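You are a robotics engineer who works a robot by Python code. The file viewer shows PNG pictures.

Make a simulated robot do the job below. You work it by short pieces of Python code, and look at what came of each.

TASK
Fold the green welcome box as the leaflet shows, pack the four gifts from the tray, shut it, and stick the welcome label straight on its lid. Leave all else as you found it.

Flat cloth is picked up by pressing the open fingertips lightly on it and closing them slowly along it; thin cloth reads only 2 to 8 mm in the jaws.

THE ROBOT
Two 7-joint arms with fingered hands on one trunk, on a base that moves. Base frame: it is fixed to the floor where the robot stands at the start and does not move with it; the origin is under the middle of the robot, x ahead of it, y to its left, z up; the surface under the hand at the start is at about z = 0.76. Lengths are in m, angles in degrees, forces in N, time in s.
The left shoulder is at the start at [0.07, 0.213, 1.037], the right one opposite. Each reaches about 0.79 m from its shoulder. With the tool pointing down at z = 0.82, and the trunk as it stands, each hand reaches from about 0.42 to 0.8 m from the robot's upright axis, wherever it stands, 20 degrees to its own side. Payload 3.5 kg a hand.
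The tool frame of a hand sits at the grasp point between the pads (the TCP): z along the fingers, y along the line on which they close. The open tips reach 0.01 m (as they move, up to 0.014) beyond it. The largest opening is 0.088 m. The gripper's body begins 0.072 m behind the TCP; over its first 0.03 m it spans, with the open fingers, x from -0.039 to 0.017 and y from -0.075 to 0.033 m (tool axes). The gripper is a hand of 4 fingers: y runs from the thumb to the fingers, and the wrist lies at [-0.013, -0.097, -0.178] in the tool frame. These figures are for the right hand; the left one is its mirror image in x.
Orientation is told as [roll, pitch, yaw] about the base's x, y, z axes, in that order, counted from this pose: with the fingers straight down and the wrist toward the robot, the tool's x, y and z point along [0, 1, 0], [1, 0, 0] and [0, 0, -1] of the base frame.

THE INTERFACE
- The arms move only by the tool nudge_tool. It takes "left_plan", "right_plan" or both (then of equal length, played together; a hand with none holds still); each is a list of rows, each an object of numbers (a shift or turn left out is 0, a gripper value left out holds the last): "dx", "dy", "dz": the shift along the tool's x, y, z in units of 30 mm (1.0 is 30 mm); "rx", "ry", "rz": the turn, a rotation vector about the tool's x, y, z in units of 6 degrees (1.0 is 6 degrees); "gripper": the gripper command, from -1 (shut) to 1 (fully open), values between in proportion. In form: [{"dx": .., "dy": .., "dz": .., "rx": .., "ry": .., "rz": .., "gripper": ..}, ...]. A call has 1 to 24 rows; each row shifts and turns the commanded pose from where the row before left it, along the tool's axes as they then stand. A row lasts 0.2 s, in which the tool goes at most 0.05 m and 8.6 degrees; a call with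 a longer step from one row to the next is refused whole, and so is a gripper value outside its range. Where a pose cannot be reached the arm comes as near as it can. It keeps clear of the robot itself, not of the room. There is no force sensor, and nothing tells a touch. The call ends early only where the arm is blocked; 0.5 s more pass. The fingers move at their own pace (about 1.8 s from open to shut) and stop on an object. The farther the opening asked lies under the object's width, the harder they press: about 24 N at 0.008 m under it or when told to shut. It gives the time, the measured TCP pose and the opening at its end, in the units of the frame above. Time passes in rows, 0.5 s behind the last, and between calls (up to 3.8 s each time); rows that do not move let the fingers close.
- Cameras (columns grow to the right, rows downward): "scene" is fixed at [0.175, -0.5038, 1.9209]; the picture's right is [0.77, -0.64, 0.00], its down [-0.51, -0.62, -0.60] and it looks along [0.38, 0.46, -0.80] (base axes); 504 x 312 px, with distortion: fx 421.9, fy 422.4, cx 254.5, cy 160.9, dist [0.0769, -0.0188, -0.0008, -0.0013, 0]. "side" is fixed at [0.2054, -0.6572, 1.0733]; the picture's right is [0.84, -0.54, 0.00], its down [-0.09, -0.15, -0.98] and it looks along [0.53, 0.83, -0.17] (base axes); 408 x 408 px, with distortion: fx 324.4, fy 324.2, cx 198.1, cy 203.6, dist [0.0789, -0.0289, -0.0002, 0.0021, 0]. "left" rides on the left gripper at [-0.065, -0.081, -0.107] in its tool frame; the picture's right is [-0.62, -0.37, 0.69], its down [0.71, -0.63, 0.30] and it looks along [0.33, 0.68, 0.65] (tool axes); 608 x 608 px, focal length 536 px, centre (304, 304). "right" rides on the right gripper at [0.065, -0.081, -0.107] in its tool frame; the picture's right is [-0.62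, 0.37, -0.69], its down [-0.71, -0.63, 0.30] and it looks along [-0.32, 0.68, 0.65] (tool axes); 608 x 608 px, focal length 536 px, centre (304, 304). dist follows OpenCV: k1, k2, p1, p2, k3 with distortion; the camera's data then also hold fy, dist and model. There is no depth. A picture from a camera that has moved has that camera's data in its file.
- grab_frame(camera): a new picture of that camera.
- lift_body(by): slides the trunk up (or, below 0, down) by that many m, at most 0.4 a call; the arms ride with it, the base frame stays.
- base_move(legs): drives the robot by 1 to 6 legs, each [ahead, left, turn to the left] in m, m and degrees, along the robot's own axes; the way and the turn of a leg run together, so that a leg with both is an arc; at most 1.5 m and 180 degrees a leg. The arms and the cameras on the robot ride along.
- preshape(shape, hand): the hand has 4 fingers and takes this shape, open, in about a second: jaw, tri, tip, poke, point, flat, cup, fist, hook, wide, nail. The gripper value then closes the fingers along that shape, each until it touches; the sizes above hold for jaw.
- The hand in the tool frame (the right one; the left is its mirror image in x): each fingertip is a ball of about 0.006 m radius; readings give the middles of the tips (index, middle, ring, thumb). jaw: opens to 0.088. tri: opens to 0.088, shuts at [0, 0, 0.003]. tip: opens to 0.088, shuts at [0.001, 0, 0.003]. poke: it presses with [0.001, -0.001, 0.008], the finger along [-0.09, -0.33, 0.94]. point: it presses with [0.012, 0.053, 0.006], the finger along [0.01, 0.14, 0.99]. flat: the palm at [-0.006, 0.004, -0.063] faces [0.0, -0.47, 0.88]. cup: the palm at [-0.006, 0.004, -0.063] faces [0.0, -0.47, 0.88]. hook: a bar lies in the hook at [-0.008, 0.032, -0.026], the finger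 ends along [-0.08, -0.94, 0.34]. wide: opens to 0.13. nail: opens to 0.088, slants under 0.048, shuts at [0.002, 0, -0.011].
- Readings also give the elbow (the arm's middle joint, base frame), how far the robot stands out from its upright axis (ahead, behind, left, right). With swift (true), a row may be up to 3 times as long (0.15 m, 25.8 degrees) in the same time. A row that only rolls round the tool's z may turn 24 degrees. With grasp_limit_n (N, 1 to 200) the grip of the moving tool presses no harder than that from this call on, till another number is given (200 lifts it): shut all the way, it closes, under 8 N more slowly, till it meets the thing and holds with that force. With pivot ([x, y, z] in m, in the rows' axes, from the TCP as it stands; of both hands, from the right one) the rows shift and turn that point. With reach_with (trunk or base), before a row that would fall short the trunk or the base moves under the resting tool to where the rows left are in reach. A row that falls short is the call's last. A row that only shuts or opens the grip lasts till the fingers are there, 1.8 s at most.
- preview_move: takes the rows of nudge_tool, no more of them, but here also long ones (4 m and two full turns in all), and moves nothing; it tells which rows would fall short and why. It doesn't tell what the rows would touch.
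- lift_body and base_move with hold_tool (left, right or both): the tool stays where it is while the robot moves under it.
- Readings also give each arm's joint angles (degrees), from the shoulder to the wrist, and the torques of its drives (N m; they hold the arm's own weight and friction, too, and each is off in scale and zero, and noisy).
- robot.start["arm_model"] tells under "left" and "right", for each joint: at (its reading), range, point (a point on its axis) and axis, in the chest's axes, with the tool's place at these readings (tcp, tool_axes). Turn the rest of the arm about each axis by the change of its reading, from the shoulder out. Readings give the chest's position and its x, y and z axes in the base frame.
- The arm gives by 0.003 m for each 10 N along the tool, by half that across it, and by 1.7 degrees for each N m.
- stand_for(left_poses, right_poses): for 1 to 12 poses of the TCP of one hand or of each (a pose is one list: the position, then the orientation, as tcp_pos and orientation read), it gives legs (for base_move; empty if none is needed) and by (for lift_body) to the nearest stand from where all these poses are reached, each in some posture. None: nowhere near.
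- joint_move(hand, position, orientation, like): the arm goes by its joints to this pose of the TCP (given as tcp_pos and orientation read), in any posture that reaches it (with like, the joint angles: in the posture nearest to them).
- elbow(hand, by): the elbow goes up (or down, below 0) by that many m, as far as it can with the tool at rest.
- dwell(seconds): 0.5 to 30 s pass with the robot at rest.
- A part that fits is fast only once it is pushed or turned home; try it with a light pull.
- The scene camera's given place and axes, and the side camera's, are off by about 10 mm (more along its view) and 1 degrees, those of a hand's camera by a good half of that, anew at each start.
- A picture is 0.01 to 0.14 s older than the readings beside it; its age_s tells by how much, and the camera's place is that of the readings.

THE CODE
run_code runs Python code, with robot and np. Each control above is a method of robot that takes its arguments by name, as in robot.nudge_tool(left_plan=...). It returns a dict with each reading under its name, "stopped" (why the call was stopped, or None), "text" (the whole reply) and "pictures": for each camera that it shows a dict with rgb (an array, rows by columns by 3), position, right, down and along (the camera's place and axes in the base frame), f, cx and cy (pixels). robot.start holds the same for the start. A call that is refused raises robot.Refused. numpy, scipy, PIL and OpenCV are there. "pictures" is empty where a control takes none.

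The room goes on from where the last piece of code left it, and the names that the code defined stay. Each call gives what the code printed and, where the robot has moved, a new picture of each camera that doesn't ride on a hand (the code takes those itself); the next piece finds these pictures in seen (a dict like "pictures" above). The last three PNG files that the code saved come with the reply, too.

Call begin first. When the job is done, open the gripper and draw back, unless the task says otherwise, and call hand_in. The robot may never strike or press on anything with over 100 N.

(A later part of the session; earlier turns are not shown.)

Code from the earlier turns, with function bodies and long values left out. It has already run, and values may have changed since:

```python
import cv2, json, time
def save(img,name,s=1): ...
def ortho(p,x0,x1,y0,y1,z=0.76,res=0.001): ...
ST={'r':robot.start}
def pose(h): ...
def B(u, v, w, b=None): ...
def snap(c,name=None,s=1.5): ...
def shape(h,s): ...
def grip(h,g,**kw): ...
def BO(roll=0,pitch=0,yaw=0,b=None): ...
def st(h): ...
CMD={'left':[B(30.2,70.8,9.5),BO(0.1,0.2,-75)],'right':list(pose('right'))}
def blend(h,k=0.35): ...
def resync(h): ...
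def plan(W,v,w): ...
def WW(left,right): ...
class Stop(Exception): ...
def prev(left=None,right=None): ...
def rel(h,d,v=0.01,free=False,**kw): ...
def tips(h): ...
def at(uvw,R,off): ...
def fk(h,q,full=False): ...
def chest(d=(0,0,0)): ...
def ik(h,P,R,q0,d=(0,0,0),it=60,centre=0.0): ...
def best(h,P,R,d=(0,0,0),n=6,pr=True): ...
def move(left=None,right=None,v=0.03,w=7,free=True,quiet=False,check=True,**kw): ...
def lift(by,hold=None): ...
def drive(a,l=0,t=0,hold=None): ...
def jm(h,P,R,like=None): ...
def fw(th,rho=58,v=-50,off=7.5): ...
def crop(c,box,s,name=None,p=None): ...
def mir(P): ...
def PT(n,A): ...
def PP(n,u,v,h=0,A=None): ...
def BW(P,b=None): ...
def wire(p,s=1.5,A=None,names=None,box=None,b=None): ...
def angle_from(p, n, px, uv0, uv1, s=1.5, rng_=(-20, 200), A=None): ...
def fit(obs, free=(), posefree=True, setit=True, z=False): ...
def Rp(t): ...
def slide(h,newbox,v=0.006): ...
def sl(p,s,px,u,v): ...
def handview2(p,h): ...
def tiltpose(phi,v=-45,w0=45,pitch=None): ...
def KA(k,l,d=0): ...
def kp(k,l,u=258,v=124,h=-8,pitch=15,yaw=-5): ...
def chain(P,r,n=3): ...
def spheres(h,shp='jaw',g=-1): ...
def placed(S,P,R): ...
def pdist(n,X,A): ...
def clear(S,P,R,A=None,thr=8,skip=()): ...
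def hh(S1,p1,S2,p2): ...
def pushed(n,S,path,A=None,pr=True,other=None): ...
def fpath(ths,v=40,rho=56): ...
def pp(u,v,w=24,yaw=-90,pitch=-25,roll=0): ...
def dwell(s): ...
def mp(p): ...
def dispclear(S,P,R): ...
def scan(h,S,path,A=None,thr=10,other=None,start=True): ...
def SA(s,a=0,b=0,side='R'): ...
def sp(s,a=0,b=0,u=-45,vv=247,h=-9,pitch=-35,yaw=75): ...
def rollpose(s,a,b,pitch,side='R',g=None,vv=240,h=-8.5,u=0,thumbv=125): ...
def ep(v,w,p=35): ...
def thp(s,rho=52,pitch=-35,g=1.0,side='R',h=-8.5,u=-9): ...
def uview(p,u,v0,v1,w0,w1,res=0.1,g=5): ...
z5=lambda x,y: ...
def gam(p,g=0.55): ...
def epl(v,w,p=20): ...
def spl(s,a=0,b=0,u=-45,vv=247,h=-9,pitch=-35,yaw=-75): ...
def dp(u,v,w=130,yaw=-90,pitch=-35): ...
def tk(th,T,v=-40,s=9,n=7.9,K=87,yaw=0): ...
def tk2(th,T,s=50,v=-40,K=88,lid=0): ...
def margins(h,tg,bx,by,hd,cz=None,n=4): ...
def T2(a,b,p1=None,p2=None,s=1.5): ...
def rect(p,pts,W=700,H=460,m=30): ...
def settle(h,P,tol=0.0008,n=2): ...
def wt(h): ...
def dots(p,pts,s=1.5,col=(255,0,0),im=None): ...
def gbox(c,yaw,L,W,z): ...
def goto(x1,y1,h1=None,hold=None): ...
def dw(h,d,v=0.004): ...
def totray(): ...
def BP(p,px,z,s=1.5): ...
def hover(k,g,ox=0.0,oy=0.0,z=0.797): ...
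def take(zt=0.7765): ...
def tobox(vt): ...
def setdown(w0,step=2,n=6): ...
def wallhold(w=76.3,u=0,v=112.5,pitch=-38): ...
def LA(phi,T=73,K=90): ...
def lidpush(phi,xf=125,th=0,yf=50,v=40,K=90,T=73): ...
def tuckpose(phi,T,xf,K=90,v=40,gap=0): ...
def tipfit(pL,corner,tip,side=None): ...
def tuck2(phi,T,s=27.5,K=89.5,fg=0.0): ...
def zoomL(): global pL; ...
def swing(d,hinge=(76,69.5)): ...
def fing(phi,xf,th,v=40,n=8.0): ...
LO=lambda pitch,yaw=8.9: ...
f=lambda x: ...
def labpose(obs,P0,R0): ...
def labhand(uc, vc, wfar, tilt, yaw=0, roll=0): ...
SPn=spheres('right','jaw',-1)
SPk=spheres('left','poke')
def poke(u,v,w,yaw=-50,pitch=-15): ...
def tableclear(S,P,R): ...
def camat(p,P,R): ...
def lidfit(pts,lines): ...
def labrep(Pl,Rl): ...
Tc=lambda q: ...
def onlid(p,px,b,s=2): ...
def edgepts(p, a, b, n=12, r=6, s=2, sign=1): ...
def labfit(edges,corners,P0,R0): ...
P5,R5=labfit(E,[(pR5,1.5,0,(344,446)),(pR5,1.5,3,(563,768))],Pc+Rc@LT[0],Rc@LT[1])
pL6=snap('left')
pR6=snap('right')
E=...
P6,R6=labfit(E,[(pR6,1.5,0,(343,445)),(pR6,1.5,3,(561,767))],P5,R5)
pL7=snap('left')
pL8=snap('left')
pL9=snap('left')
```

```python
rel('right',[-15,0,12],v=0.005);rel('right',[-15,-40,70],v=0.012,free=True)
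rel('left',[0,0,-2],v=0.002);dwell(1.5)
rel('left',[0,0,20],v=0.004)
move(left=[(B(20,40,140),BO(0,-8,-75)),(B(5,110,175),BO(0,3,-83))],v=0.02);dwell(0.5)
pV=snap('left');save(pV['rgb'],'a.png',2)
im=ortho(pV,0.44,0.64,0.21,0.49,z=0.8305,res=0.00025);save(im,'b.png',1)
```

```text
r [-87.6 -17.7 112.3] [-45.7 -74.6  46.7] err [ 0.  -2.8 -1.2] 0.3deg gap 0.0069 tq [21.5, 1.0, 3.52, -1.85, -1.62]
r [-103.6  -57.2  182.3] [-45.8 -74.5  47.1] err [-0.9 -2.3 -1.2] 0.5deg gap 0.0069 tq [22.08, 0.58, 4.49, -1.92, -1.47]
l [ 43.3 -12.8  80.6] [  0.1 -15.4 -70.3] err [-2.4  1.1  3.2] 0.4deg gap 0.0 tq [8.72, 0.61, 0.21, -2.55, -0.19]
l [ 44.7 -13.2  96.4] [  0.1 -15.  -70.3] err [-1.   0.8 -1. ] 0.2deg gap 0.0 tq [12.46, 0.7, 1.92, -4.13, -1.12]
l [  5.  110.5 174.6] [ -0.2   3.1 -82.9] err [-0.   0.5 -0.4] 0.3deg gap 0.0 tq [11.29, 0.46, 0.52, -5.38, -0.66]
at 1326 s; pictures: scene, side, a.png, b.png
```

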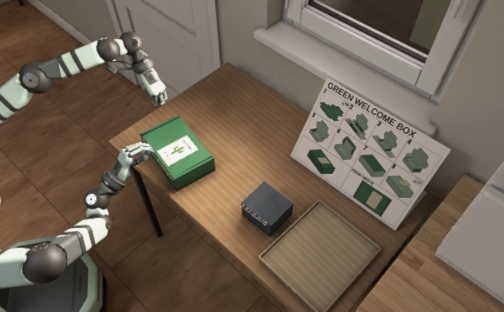

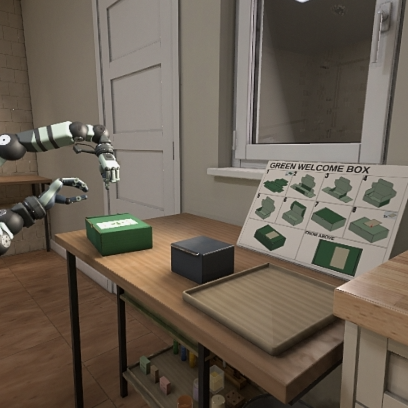

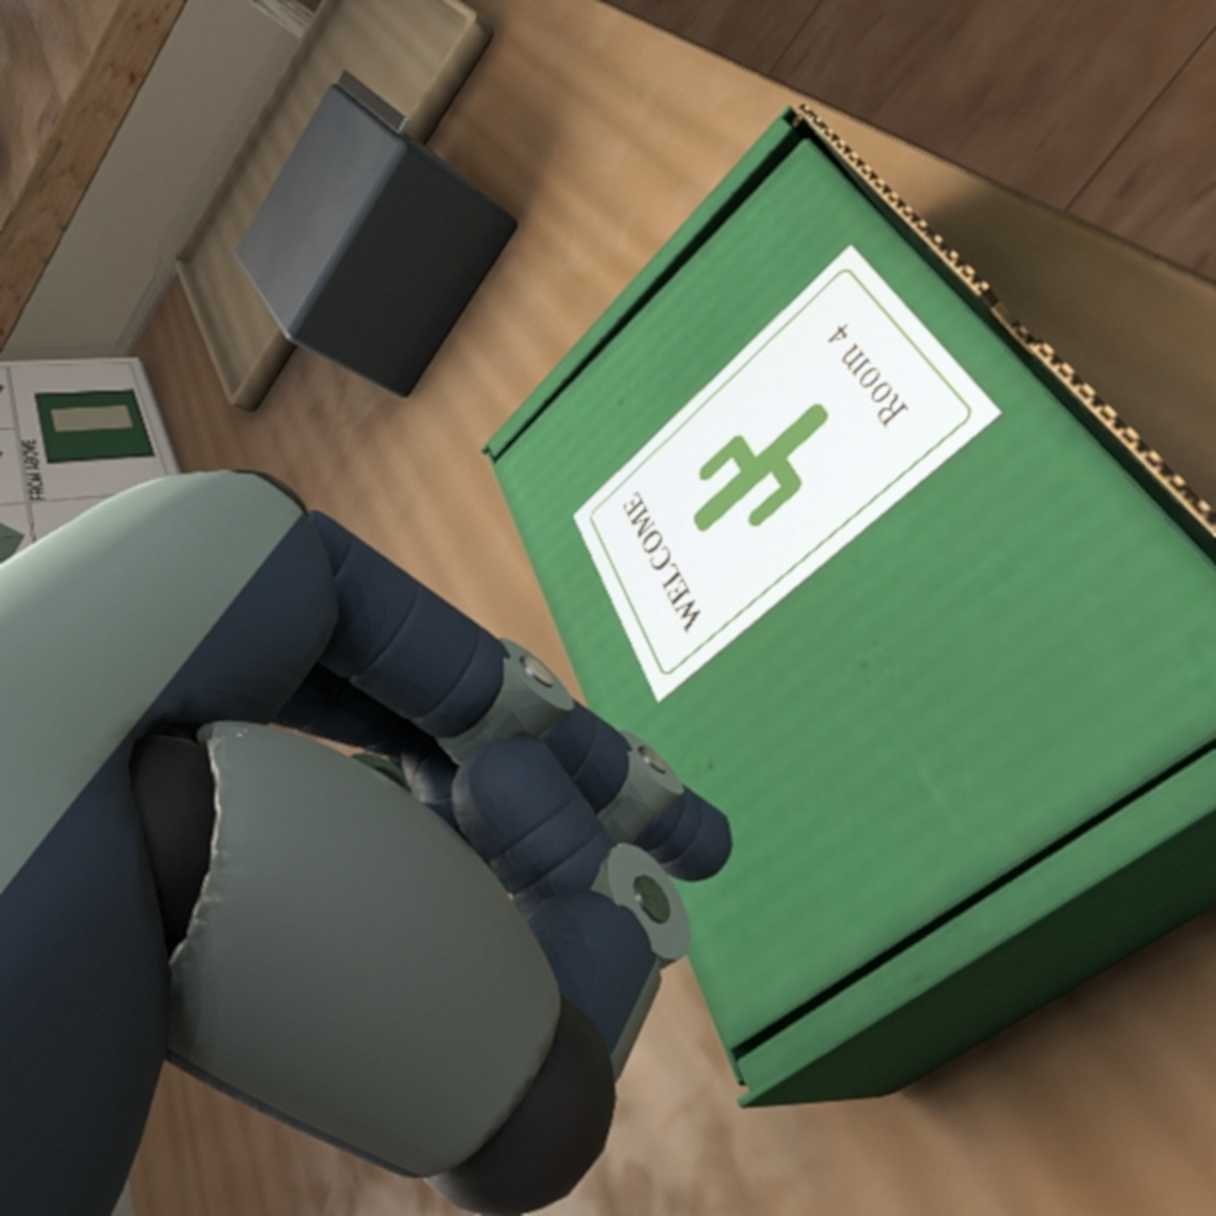

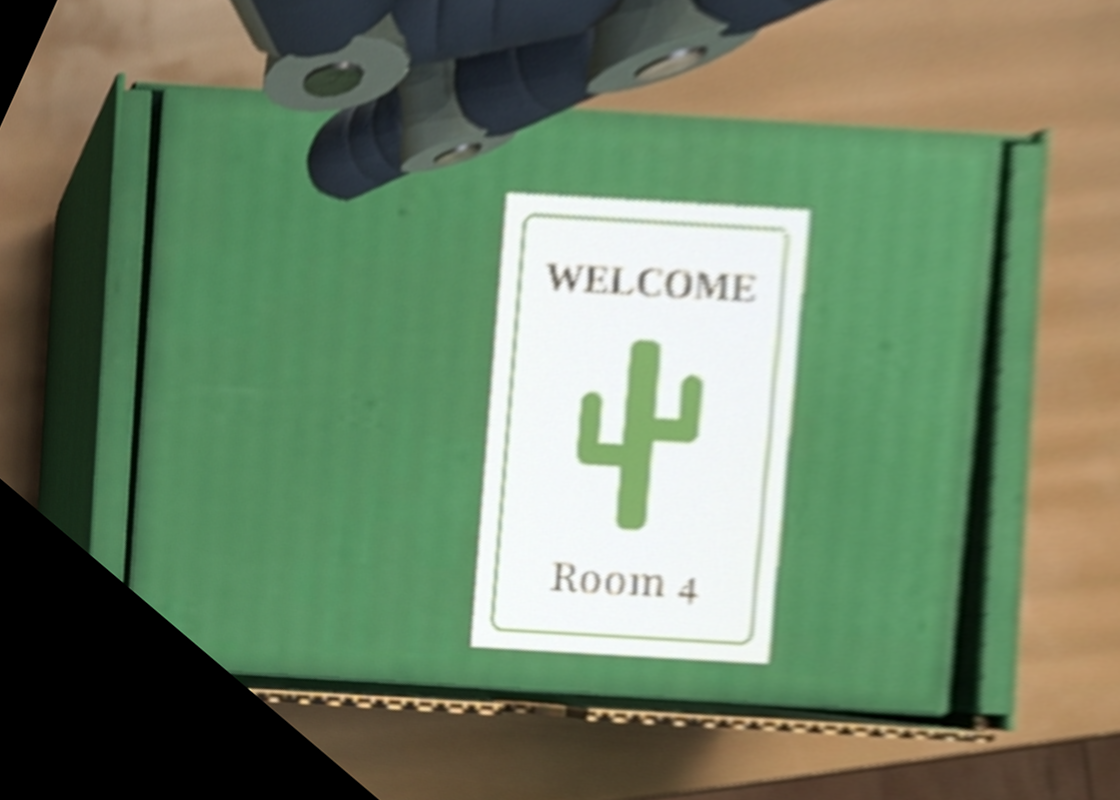

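```python
def wl(u): return 81.3-(43-u)*0.026
def tap(u,v,dp_=4.0,yaw=-62):
    up=poke(u+1,v-4,wl(u)+7,yaw);dn=poke(u+1,v-4,wl(u)-dp_,yaw)
    move(left=up,v=0.012,quiet=True,free=False)
    r=robot.nudge_tool(left_plan=plan(WW(dn,None),0.004,7)[0]['left']+[{}]*2);ST['r']=r;CMD['left']=list(dn)
    assert not r['stopped']
    out=(tips('left')[0].round(0).tolist(),r['left_joint torques'][0],r['left_joint torques'][4])
    move(left=up,v=0.006,quiet=True,free=False);return out
move(left=[poke(10,30,130,-65),poke(1,-23,95,-62)],v=0.02)
print(ST['r']['left_joint torques'])
for u,v in [(-2,-19),(-30,-19),(26,-19)]: print(u,v,tap(u,v))
p=snap('left');save(p['rgb'],'a.png',1.2)
```

```text
l [  0.6 -17.7  96.6] [ -0.1 -14.9 -62.2] err [0.7 1.1 0.1] 0.2deg gap 0.0 tq [11.45, 0.82, 3.44, -3.81, -1.23]
[11.45, 0.82, 3.44, -3.81, -1.23, 0.07, 0.14]
-2 -19 ([-4.0, -22.0, 77.0], 9.4, -0.67)
-30 -19 ([-32.0, -18.0, 75.0], 9.14, -0.69)
26 -19 ([24.0, -20.0, 80.0], 9.16, -0.31)
at 1338 s; pictures: scene, side, a.png
```

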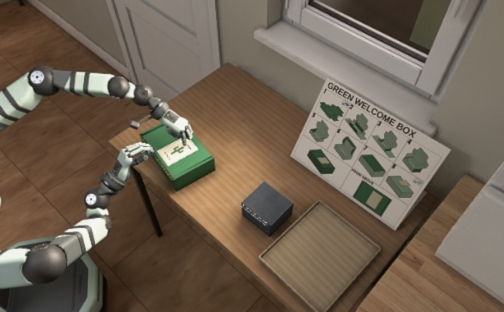

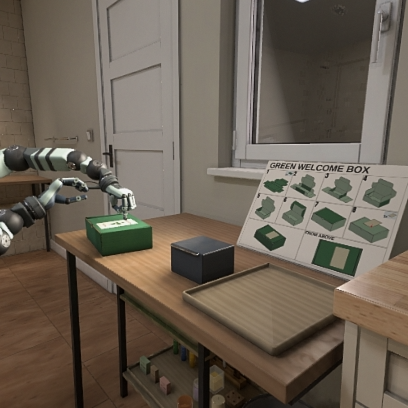

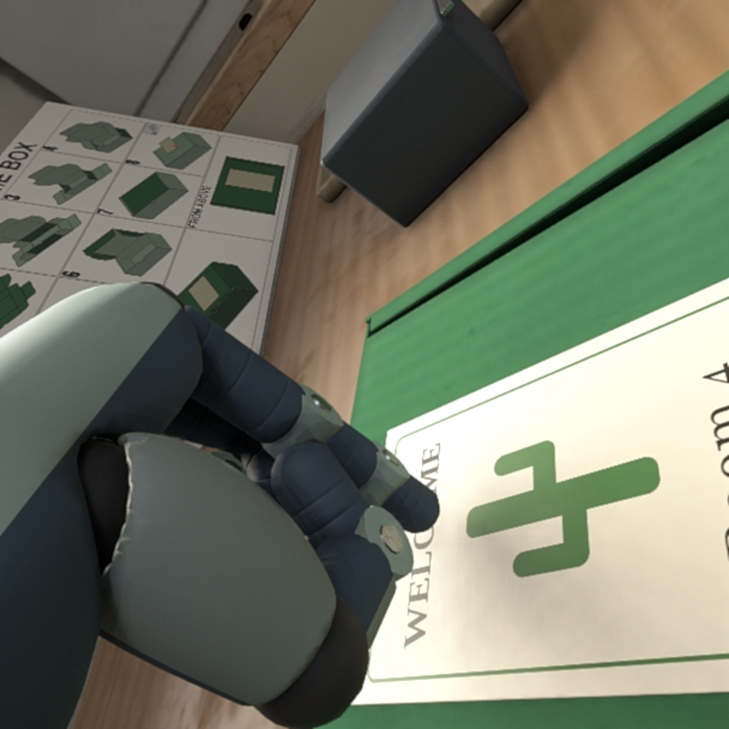

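```python
move(right=(B(-95,-190,200),BO(0,-55,0)),v=0.02,w=5)
print(min(hh(SPn,pose('right'),SPk,poke(u,v,80,-62)) for u in(-50,46) for v in(-53,6)))
pts=[]
for i,u in enumerate([8,-11,-30,-49,27,45]):
    vs=[9,-10,-28,-47];pts+=[(u,v) for v in (vs if i%2==0 else vs[::-1])]
for u,v in pts: print(u,v,tap(u,v,6.0 if u<20 else 5.0))
p=snap('left');save(p['rgb'],'a.png',1.2)
```

```text
r [ -98.5 -188.6  201.3] [  0.4 -55.4  -0.4] err [-3.5  1.4  1.3] 0.5deg gap 0.0069 tq [19.85, -0.12, 4.4, -2.41, -1.92]
(126, 'cam', 'cam')
8 9 ([5.0, 8.0, 77.0], 7.98, -0.09)
8 -10 ([7.0, -12.0, 77.0], 8.39, -0.16)
8 -28 ([7.0, -32.0, 78.0], 9.28, -0.28)
8 -47 ([7.0, -50.0, 78.0], 9.32, -0.46)
-11 -47 ([-14.0, -48.0, 78.0], 9.6, -0.4)
-11 -28 ([-12.0, -31.0, 78.0], 8.78, -0.33)
-11 -10 ([-12.0, -11.0, 76.0], 8.43, -0.43)
-11 9 ([-13.0, 6.0, 78.0], 8.73, -0.39)
-30 9 ([-32.0, 5.0, 78.0], 8.9, -0.74)
-30 -10 ([-31.0, -12.0, 77.0], 9.2, -0.7)
l [-27.6 -29.7  91.7] [ -0.1 -15.  -61.7] err [ 2.5 -1.9  3.8] 0.3deg gap 0.0 tq [10.79, 0.66, 3.69, -3.05, -1.29]
-30 -28 ([-30.0, -31.0, 78.0], 9.58, -0.87)
l [-30.2 -47.6  92.4] [ -0.1 -15.  -61.7] err [-0.1 -0.8  4.5] 0.3deg gap 0.0 tq [11.16, 0.43, 3.45, -3.79, -1.17]
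-30 -47 ([-32.0, -49.0, 76.0], 10.43, -0.83)
l [-50.  -48.5  91.1] [ -0.1 -15.  -61.7] err [-0.9 -1.7  3.7] 0.3deg gap 0.0 tq [10.69, 0.23, 3.63, -3.69, -1.16]
-49 -47 ([-51.0, -49.0, 76.0], 9.49, -0.62)
l [-47.2 -28.4  91. ] [ -0.1 -15.  -61.7] err [ 1.9 -0.6  3.6] 0.3deg gap 0.0 tq [10.65, -0.16, 3.89, -3.73, -1.18]
-49 -28 ([-50.0, -32.0, 76.0], 9.86, -0.87)
-49 -10 ([-50.0, -14.0, 77.0], 8.82, -0.77)
-49 9 ([-50.0, 7.0, 76.0], 9.49, -1.04)
l [26.4  7.8 93.5] [ -0.1 -15.  -61.8] err [-0.5 -1.4  4.1] 0.2deg gap 0.0 tq [10.91, -0.47, 3.0, -4.15, -1.31]
l [28.5  8.5 95.1] [ -0.1 -15.  -61.7] err [ 1.7 -0.7  5.7] 0.3deg gap 0.0 tq [11.51, -0.28, 3.06, -3.98, -1.16]
27 9 ([25.0, 7.0, 79.0], 11.26, -1.11)
l [27.1 -9.4 94. ] [ -0.1 -15.  -61.7] err [0.2 0.4 4.6] 0.3deg gap 0.0 tq [11.39, -0.2, 3.11, -3.98, -1.31]
27 -10 ([26.0, -10.0, 79.0], 11.48, -1.19)
27 -28 ([27.0, -29.0, 79.0], 10.63, -0.79)
27 -47 ([27.0, -50.0, 78.0], 10.77, -0.83)
45 -47 ([44.0, -48.0, 79.0], 12.29, -1.09)
45 -28 ([44.0, -30.0, 79.0], 11.85, -1.01)
l [ 43.  -11.9  94.5] [ -0.1 -15.  -61.8] err [-1.9 -2.1  4.6] 0.2deg gap 0.0 tq [11.71, 0.44, 2.34, -4.25, -1.17]
45 -10 ([42.0, -12.0, 79.0], 11.45, -0.9)
l [43.   9.1 94.6] [ -0.1 -15.  -61.7] err [-1.8 -0.1  4.7] 0.3deg gap 0.0 tq [11.9, 0.29, 2.69, -3.93, -1.15]
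l [44.5  8.5 93.8] [ -0.1 -15.  -61.8] err [-0.4 -0.7  3.9] 0.2deg gap 0.0 tq [11.87, 0.87, 2.85, -3.46, -1.09]
45 9 ([43.0, 8.0, 79.0], 11.41, -1.1)
at 1420 s; pictures: scene, side, a.png
```

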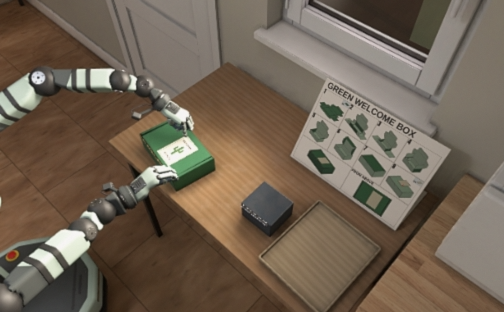

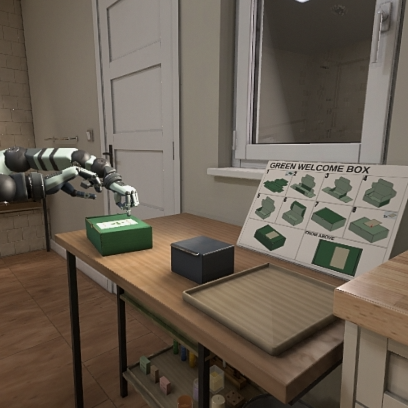

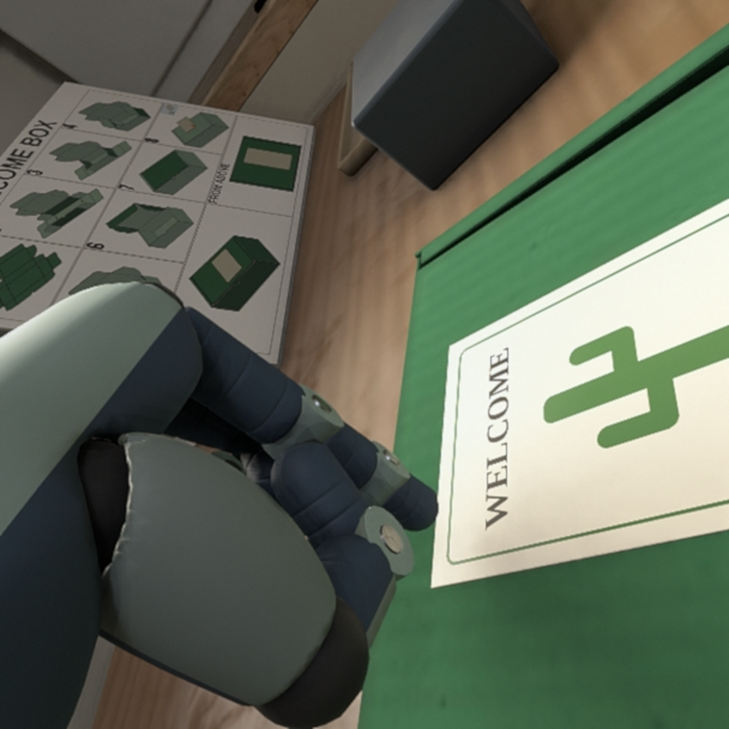

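```python
def tap2(u,v,yaw=-62):
    up=poke(u+1,v-4,wl(u)+6,yaw)
    move(left=up,v=0.012,quiet=True,free=False) if False else None
    r=robot.nudge_tool(left_plan=plan(WW(up,None),0.012,7)[0]['left']);ST['r']=r;CMD['left']=list(up)
    e=pose('left')[0][2]-up[0][2];d=wl(u)-5-e*1000
    for k in range(4):
        dn=poke(u+1,v-4,d,yaw)
        r=robot.nudge_tool(left_plan=plan(WW(dn,None),0.004,7)[0]['left']+[{}]);ST['r']=r;CMD['left']=list(dn);assert not r['stopped']
        if r['left_joint torques'][4]>-0.35 or r['left_joint torques'][0]<8.0: break
        d-=2
    out=(k,tips('left')[0].round(0).tolist(),r['left_joint torques'][0],r['left_joint torques'][4])
    r=robot.nudge_tool(left_plan=plan(WW(up,None),0.006,7)[0]['left']);ST['r']=r;CMD['left']=list(up);return out
pts=[]
for i,u in enumerate([45,27,-30,-49]):
    vs=[9,-10,-28,-47];pts+=[(u,v) for v in (vs if i%2==0 else vs[::-1])]
for u,v in pts+[(-2,-19)]: print(u,v,tap2(u,v))
p=snap('left');save(p['rgb'],'a.png',1.2)
```

```text
45 9 (1, [44.0, 6.0, 79.0], 8.33, -0.01)
45 -10 (1, [43.0, -13.0, 80.0], 8.84, -0.03)
45 -28 (1, [43.0, -30.0, 79.0], 9.22, -0.25)
45 -47 (1, [44.0, -48.0, 80.0], 9.38, -0.13)
27 -47 (1, [24.0, -47.0, 79.0], 9.2, -0.3)
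27 -28 (0, [25.0, -30.0, 78.0], 8.39, -0.2)
27 -10 (1, [25.0, -12.0, 79.0], 8.0, 0.07)
27 9 (1, [26.0, 7.0, 80.0], 7.92, -0.04)
-30 9 (0, [-32.0, 9.0, 78.0], 8.42, -0.28)
-30 -10 (0, [-29.0, -15.0, 76.0], 7.88, -0.32)
-30 -28 (0, [-30.0, -31.0, 78.0], 7.88, -0.29)
-30 -47 (0, [-30.0, -51.0, 76.0], 8.96, -0.34)
-49 -47 (1, [-52.0, -49.0, 77.0], 7.76, -0.33)
-49 -28 (1, [-51.0, -31.0, 76.0], 7.78, -0.19)
-49 -10 (1, [-50.0, -14.0, 76.0], 7.66, 0.52)
-49 9 (2, [-50.0, 6.0, 76.0], 6.51, 0.14)
-2 -19 (0, [-7.0, -20.0, 78.0], 8.28, -0.19)
at 1483 s; pictures: scene, side, a.png
```

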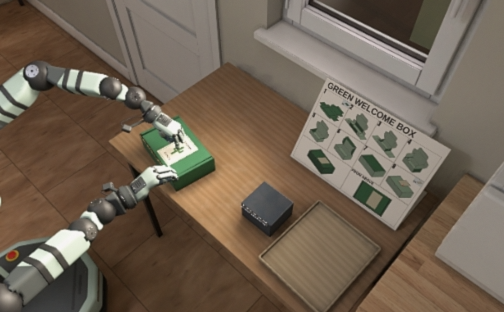

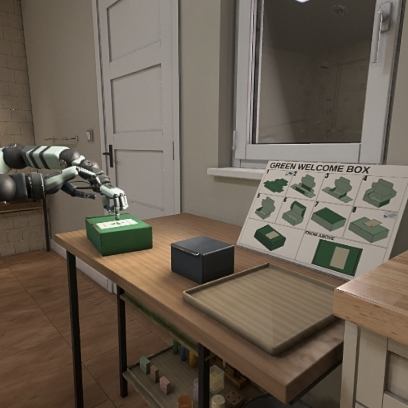

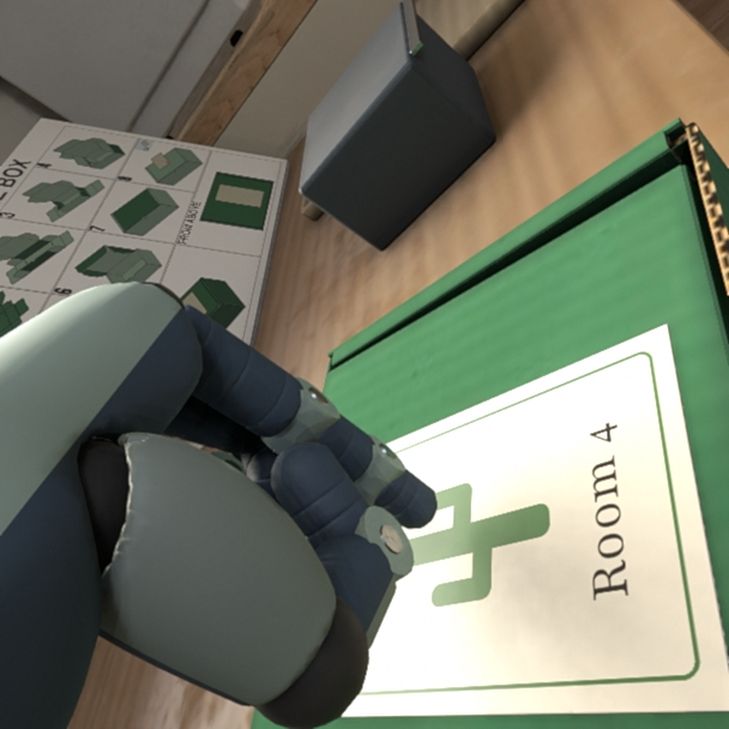

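```python
pa=snap('left');Pup=[c.copy() for c in CMD['left']]
rel('left',[0,0,-14],v=0.004);print(ST['r']['left_joint torques'])
rel('left',[8,0,0],v=0.002);print(ST['r']['left_joint torques'],tips('left')[0])
pm=snap('left')
rel('left',[0,0,14],v=0.004)
move(left=tuple(Pup),v=0.004,free=False);dwell(0.5)
pb=snap('left')
save(np.hstack([pa['rgb'],pm['rgb'],pb['rgb']]),'a.png',1)
o=[ortho(q,0.45,0.63,0.21,0.40,z=0.8295,res=0.0003) for q in (pa,pb)]
save(np.hstack(o),'b.png',1)
```

```text
l [ -0.3 -21.1  79.1] [  0.  -15.3 -61.7] err [ 1.8 -2.3  5.4] 0.4deg gap 0.0 tq [8.53, -0.32, 2.35, -0.88, -0.5]
[8.53, -0.32, 2.35, -0.88, -0.5, -0.32, 0.23]
l [  7.3 -19.7  81.8] [ -0.1 -15.3 -61.8] err [ 1.5 -0.9  8.1] 0.4deg gap 0.0 tq [9.21, 0.65, 1.63, -3.09, -0.37]
[9.21, 0.65, 1.63, -3.09, -0.37, 0.21, -0.05] [  5.9 -20.9  79.4]
l [  7.3 -20.4  91.5] [ -0.2 -15.1 -61.8] err [ 1.4 -1.6  3.8] 0.3deg gap 0.0 tq [11.48, 0.12, 3.24, -3.74, -1.16]
l [ -0.6 -19.2  91.3] [ -0.2 -15.1 -61.7] err [ 1.5 -0.4  3.6] 0.4deg gap 0.0 tq [11.3, 0.59, 3.37, -3.57, -1.19]
at 1487 s; pictures: scene, side, a.png, b.png
```

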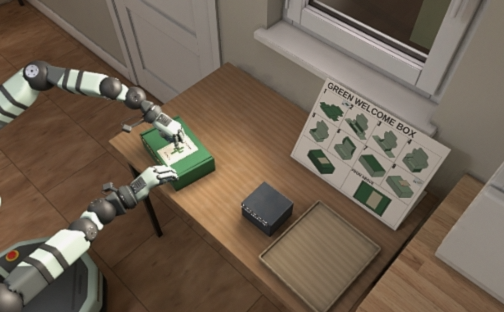

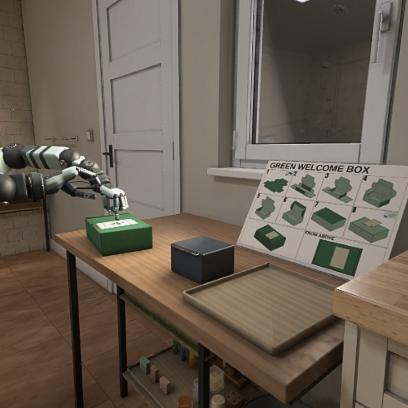

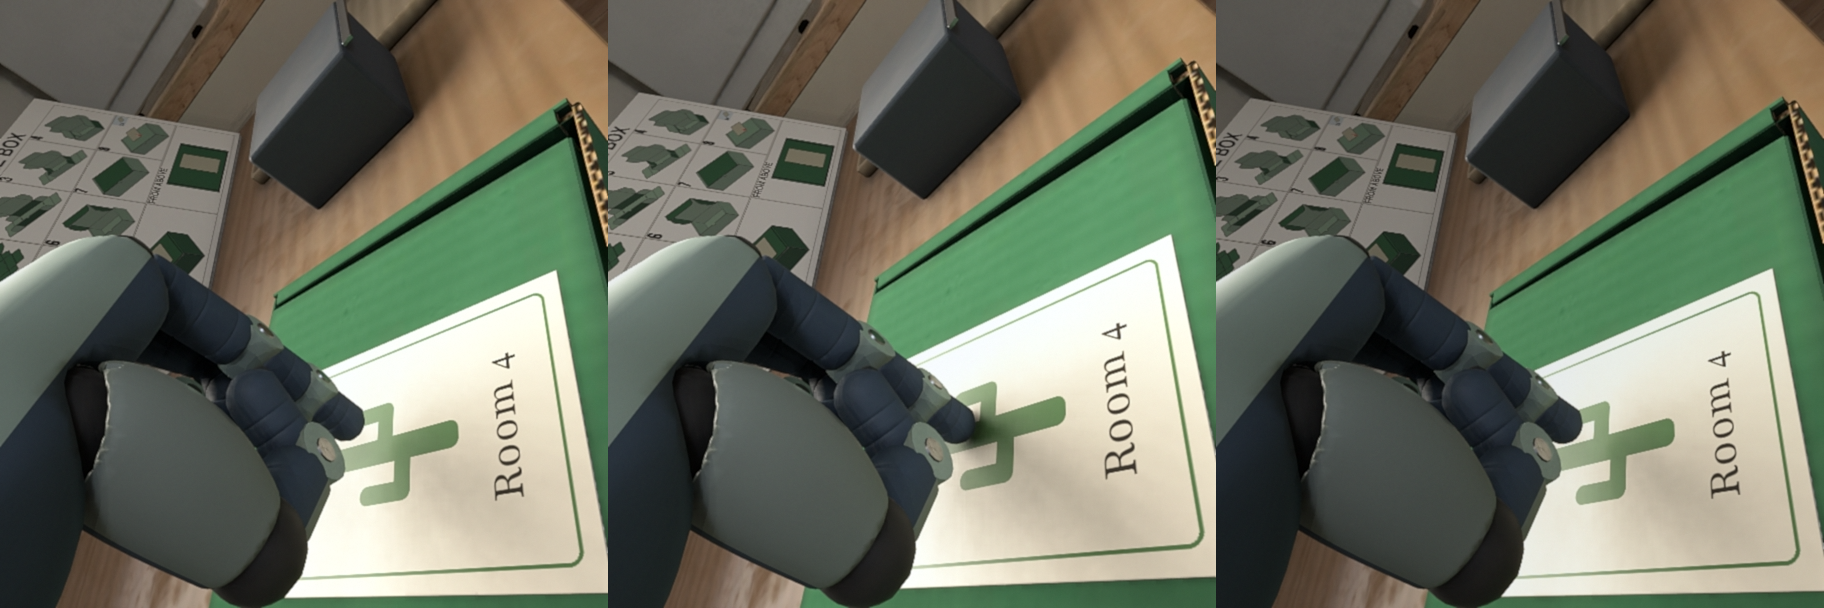

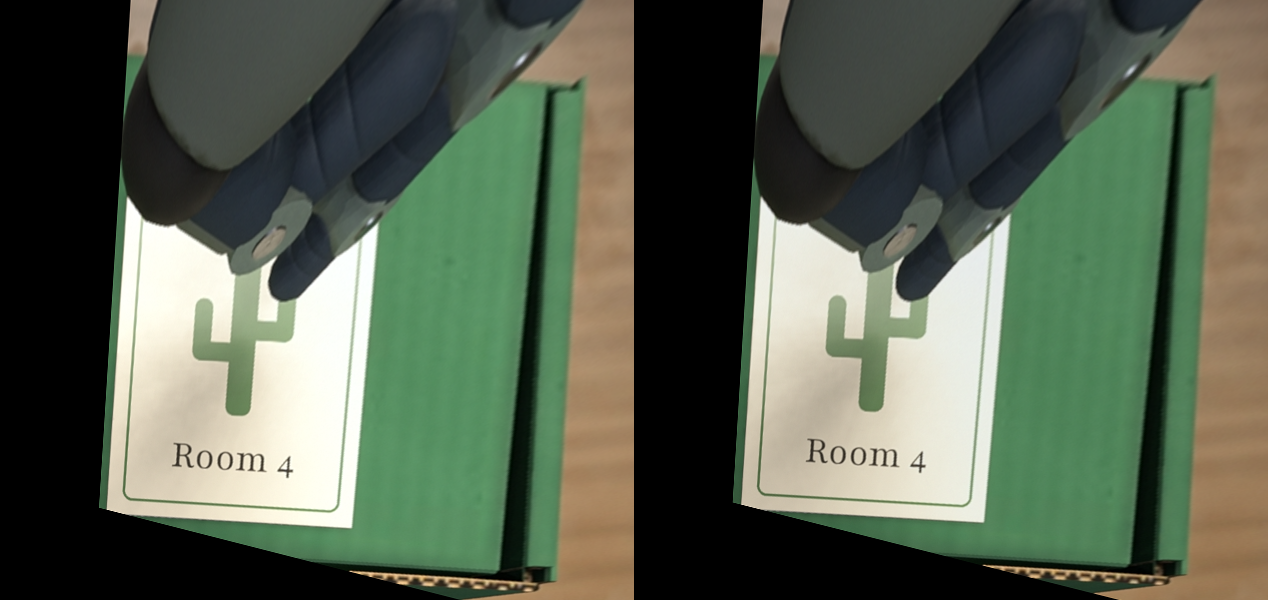

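```python
rel('left',[0,0,30],v=0.008)
move(left=[(B(0,60,160),BO(0,-5,-70)),(B(-10,130,180),BO(0,0,-80))],v=0.02)
shape('left','jaw');grip('left',1,grasp_limit_n=200);grip('right',1,grasp_limit_n=200)
dwell(10)
pF=snap('left');save(pF['rgb'],'a.png',1.5)
r=robot.base_move(legs=[[-0.15,0,0]]);ST['r']=r;resync('left');resync('right');lift(0.1)
print(r['robot x, y, heading'],pose('left')[0],pose('right')[0],ST['r']['left_finger_gap'],ST['r']['right_finger_gap'])
dwell(10)
a=snap('scene');b=snap('side')
save(np.hstack([cv2.resize(robot.start['pictures']['scene']['rgb'][40:312,90:470],None,fx=2.2,fy=2.2,interpolation=cv2.INTER_CUBIC),cv2.resize(a['rgb'][40:312,90:470],None,fx=2.2,fy=2.2,interpolation=cv2.INTER_CUBIC)]),'b.png',1)
crop('side',(60,185,260,300),6,'c.png')
```

```text
l [ -1.  -20.9 122. ] [ -0.2 -15.1 -61.8] err [ 1.1 -2.2  4.3] 0.3deg gap 0.0 tq [11.26, 0.02, 3.14, -3.92, -1.14]
l [ -9.8 129.8 184. ] [  0.    0.  -79.8] err [ 0.2 -0.2  4. ] 0.2deg gap 0.0 tq [10.16, -1.78, 1.07, -5.26, -0.87]
lift [-0.2681, 0.5901, 1.0246] None []
[-0.2712, 0.5919, -27.0] [0.4008 0.5482 1.039 ] [0.2916 0.2354 1.0573] 0.0876 0.0868
at 1518 s; pictures: scene, side, a.png, b.png, c.png
```

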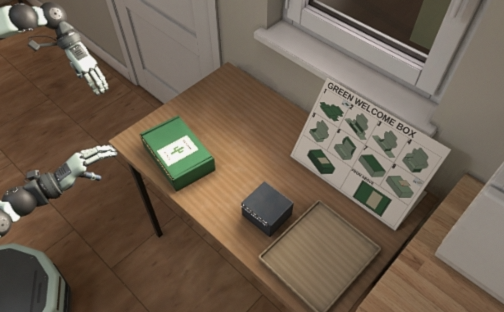

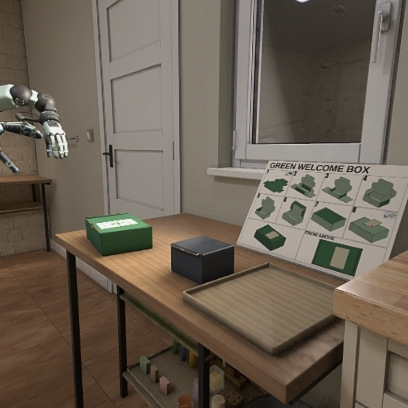

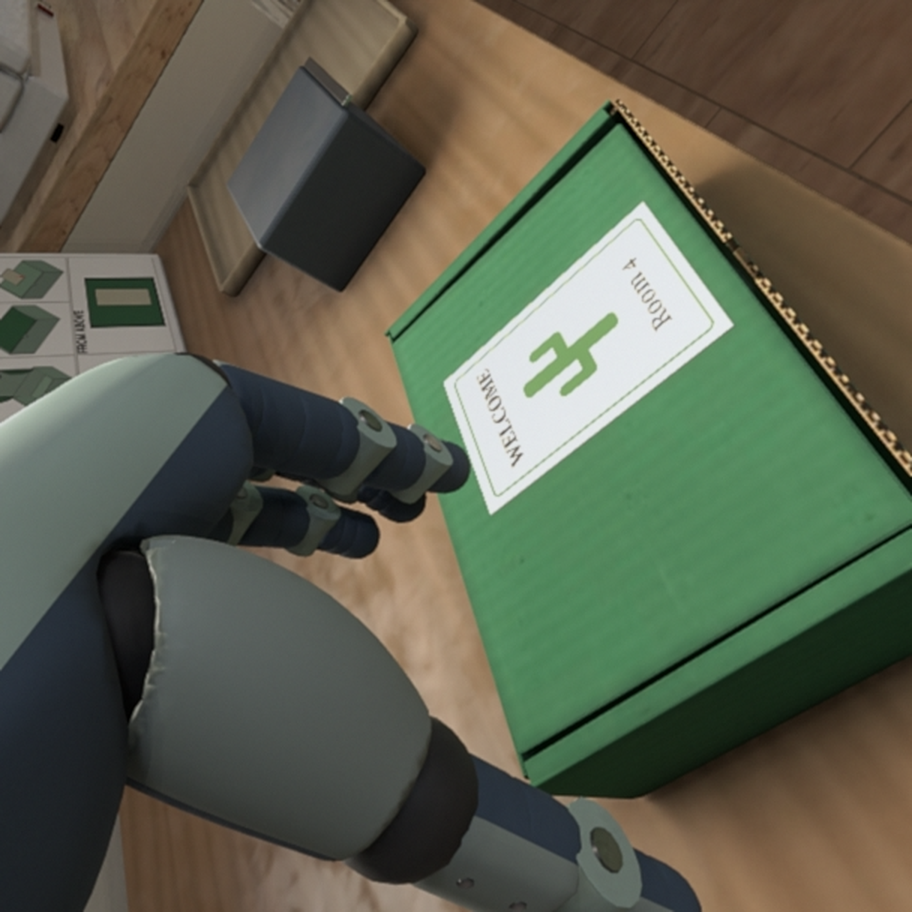

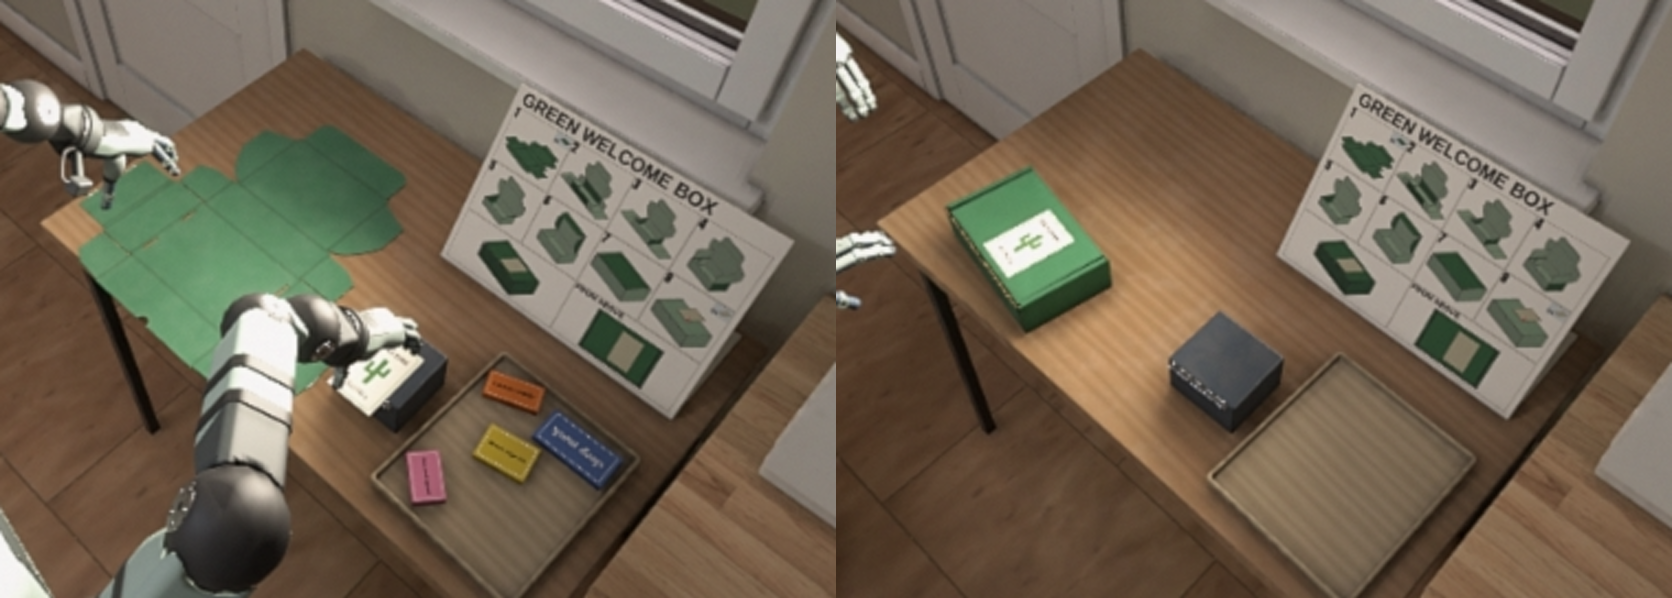

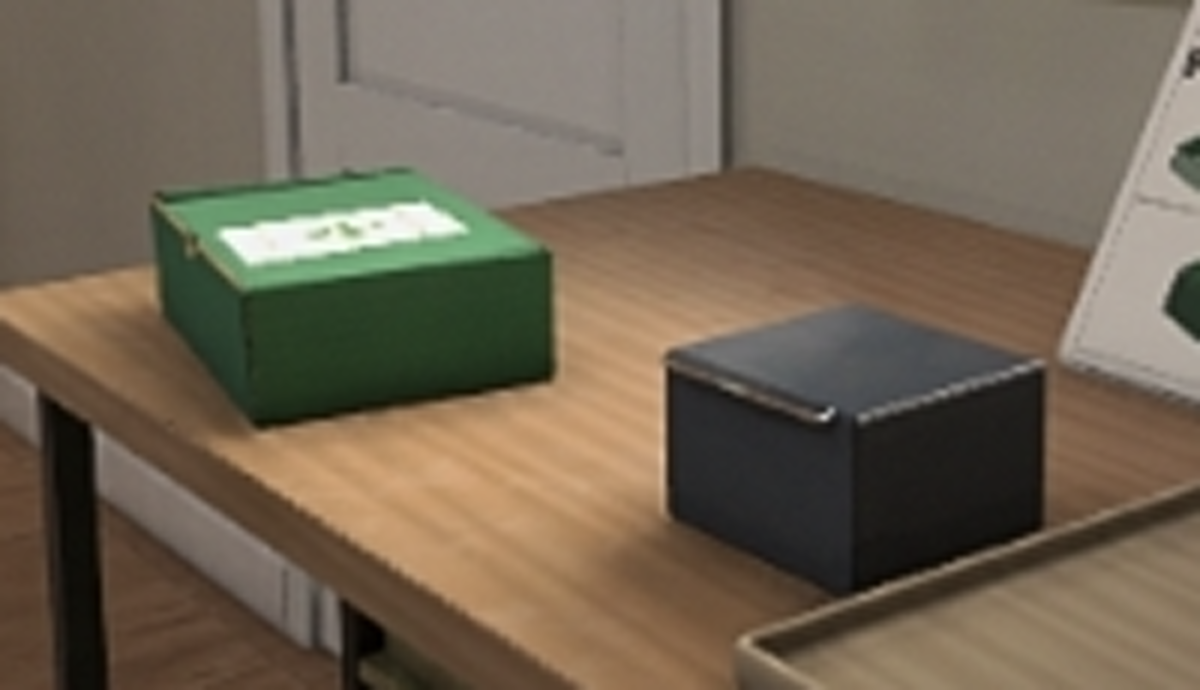

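Request:
hand_in()

```text
Handed in.
```

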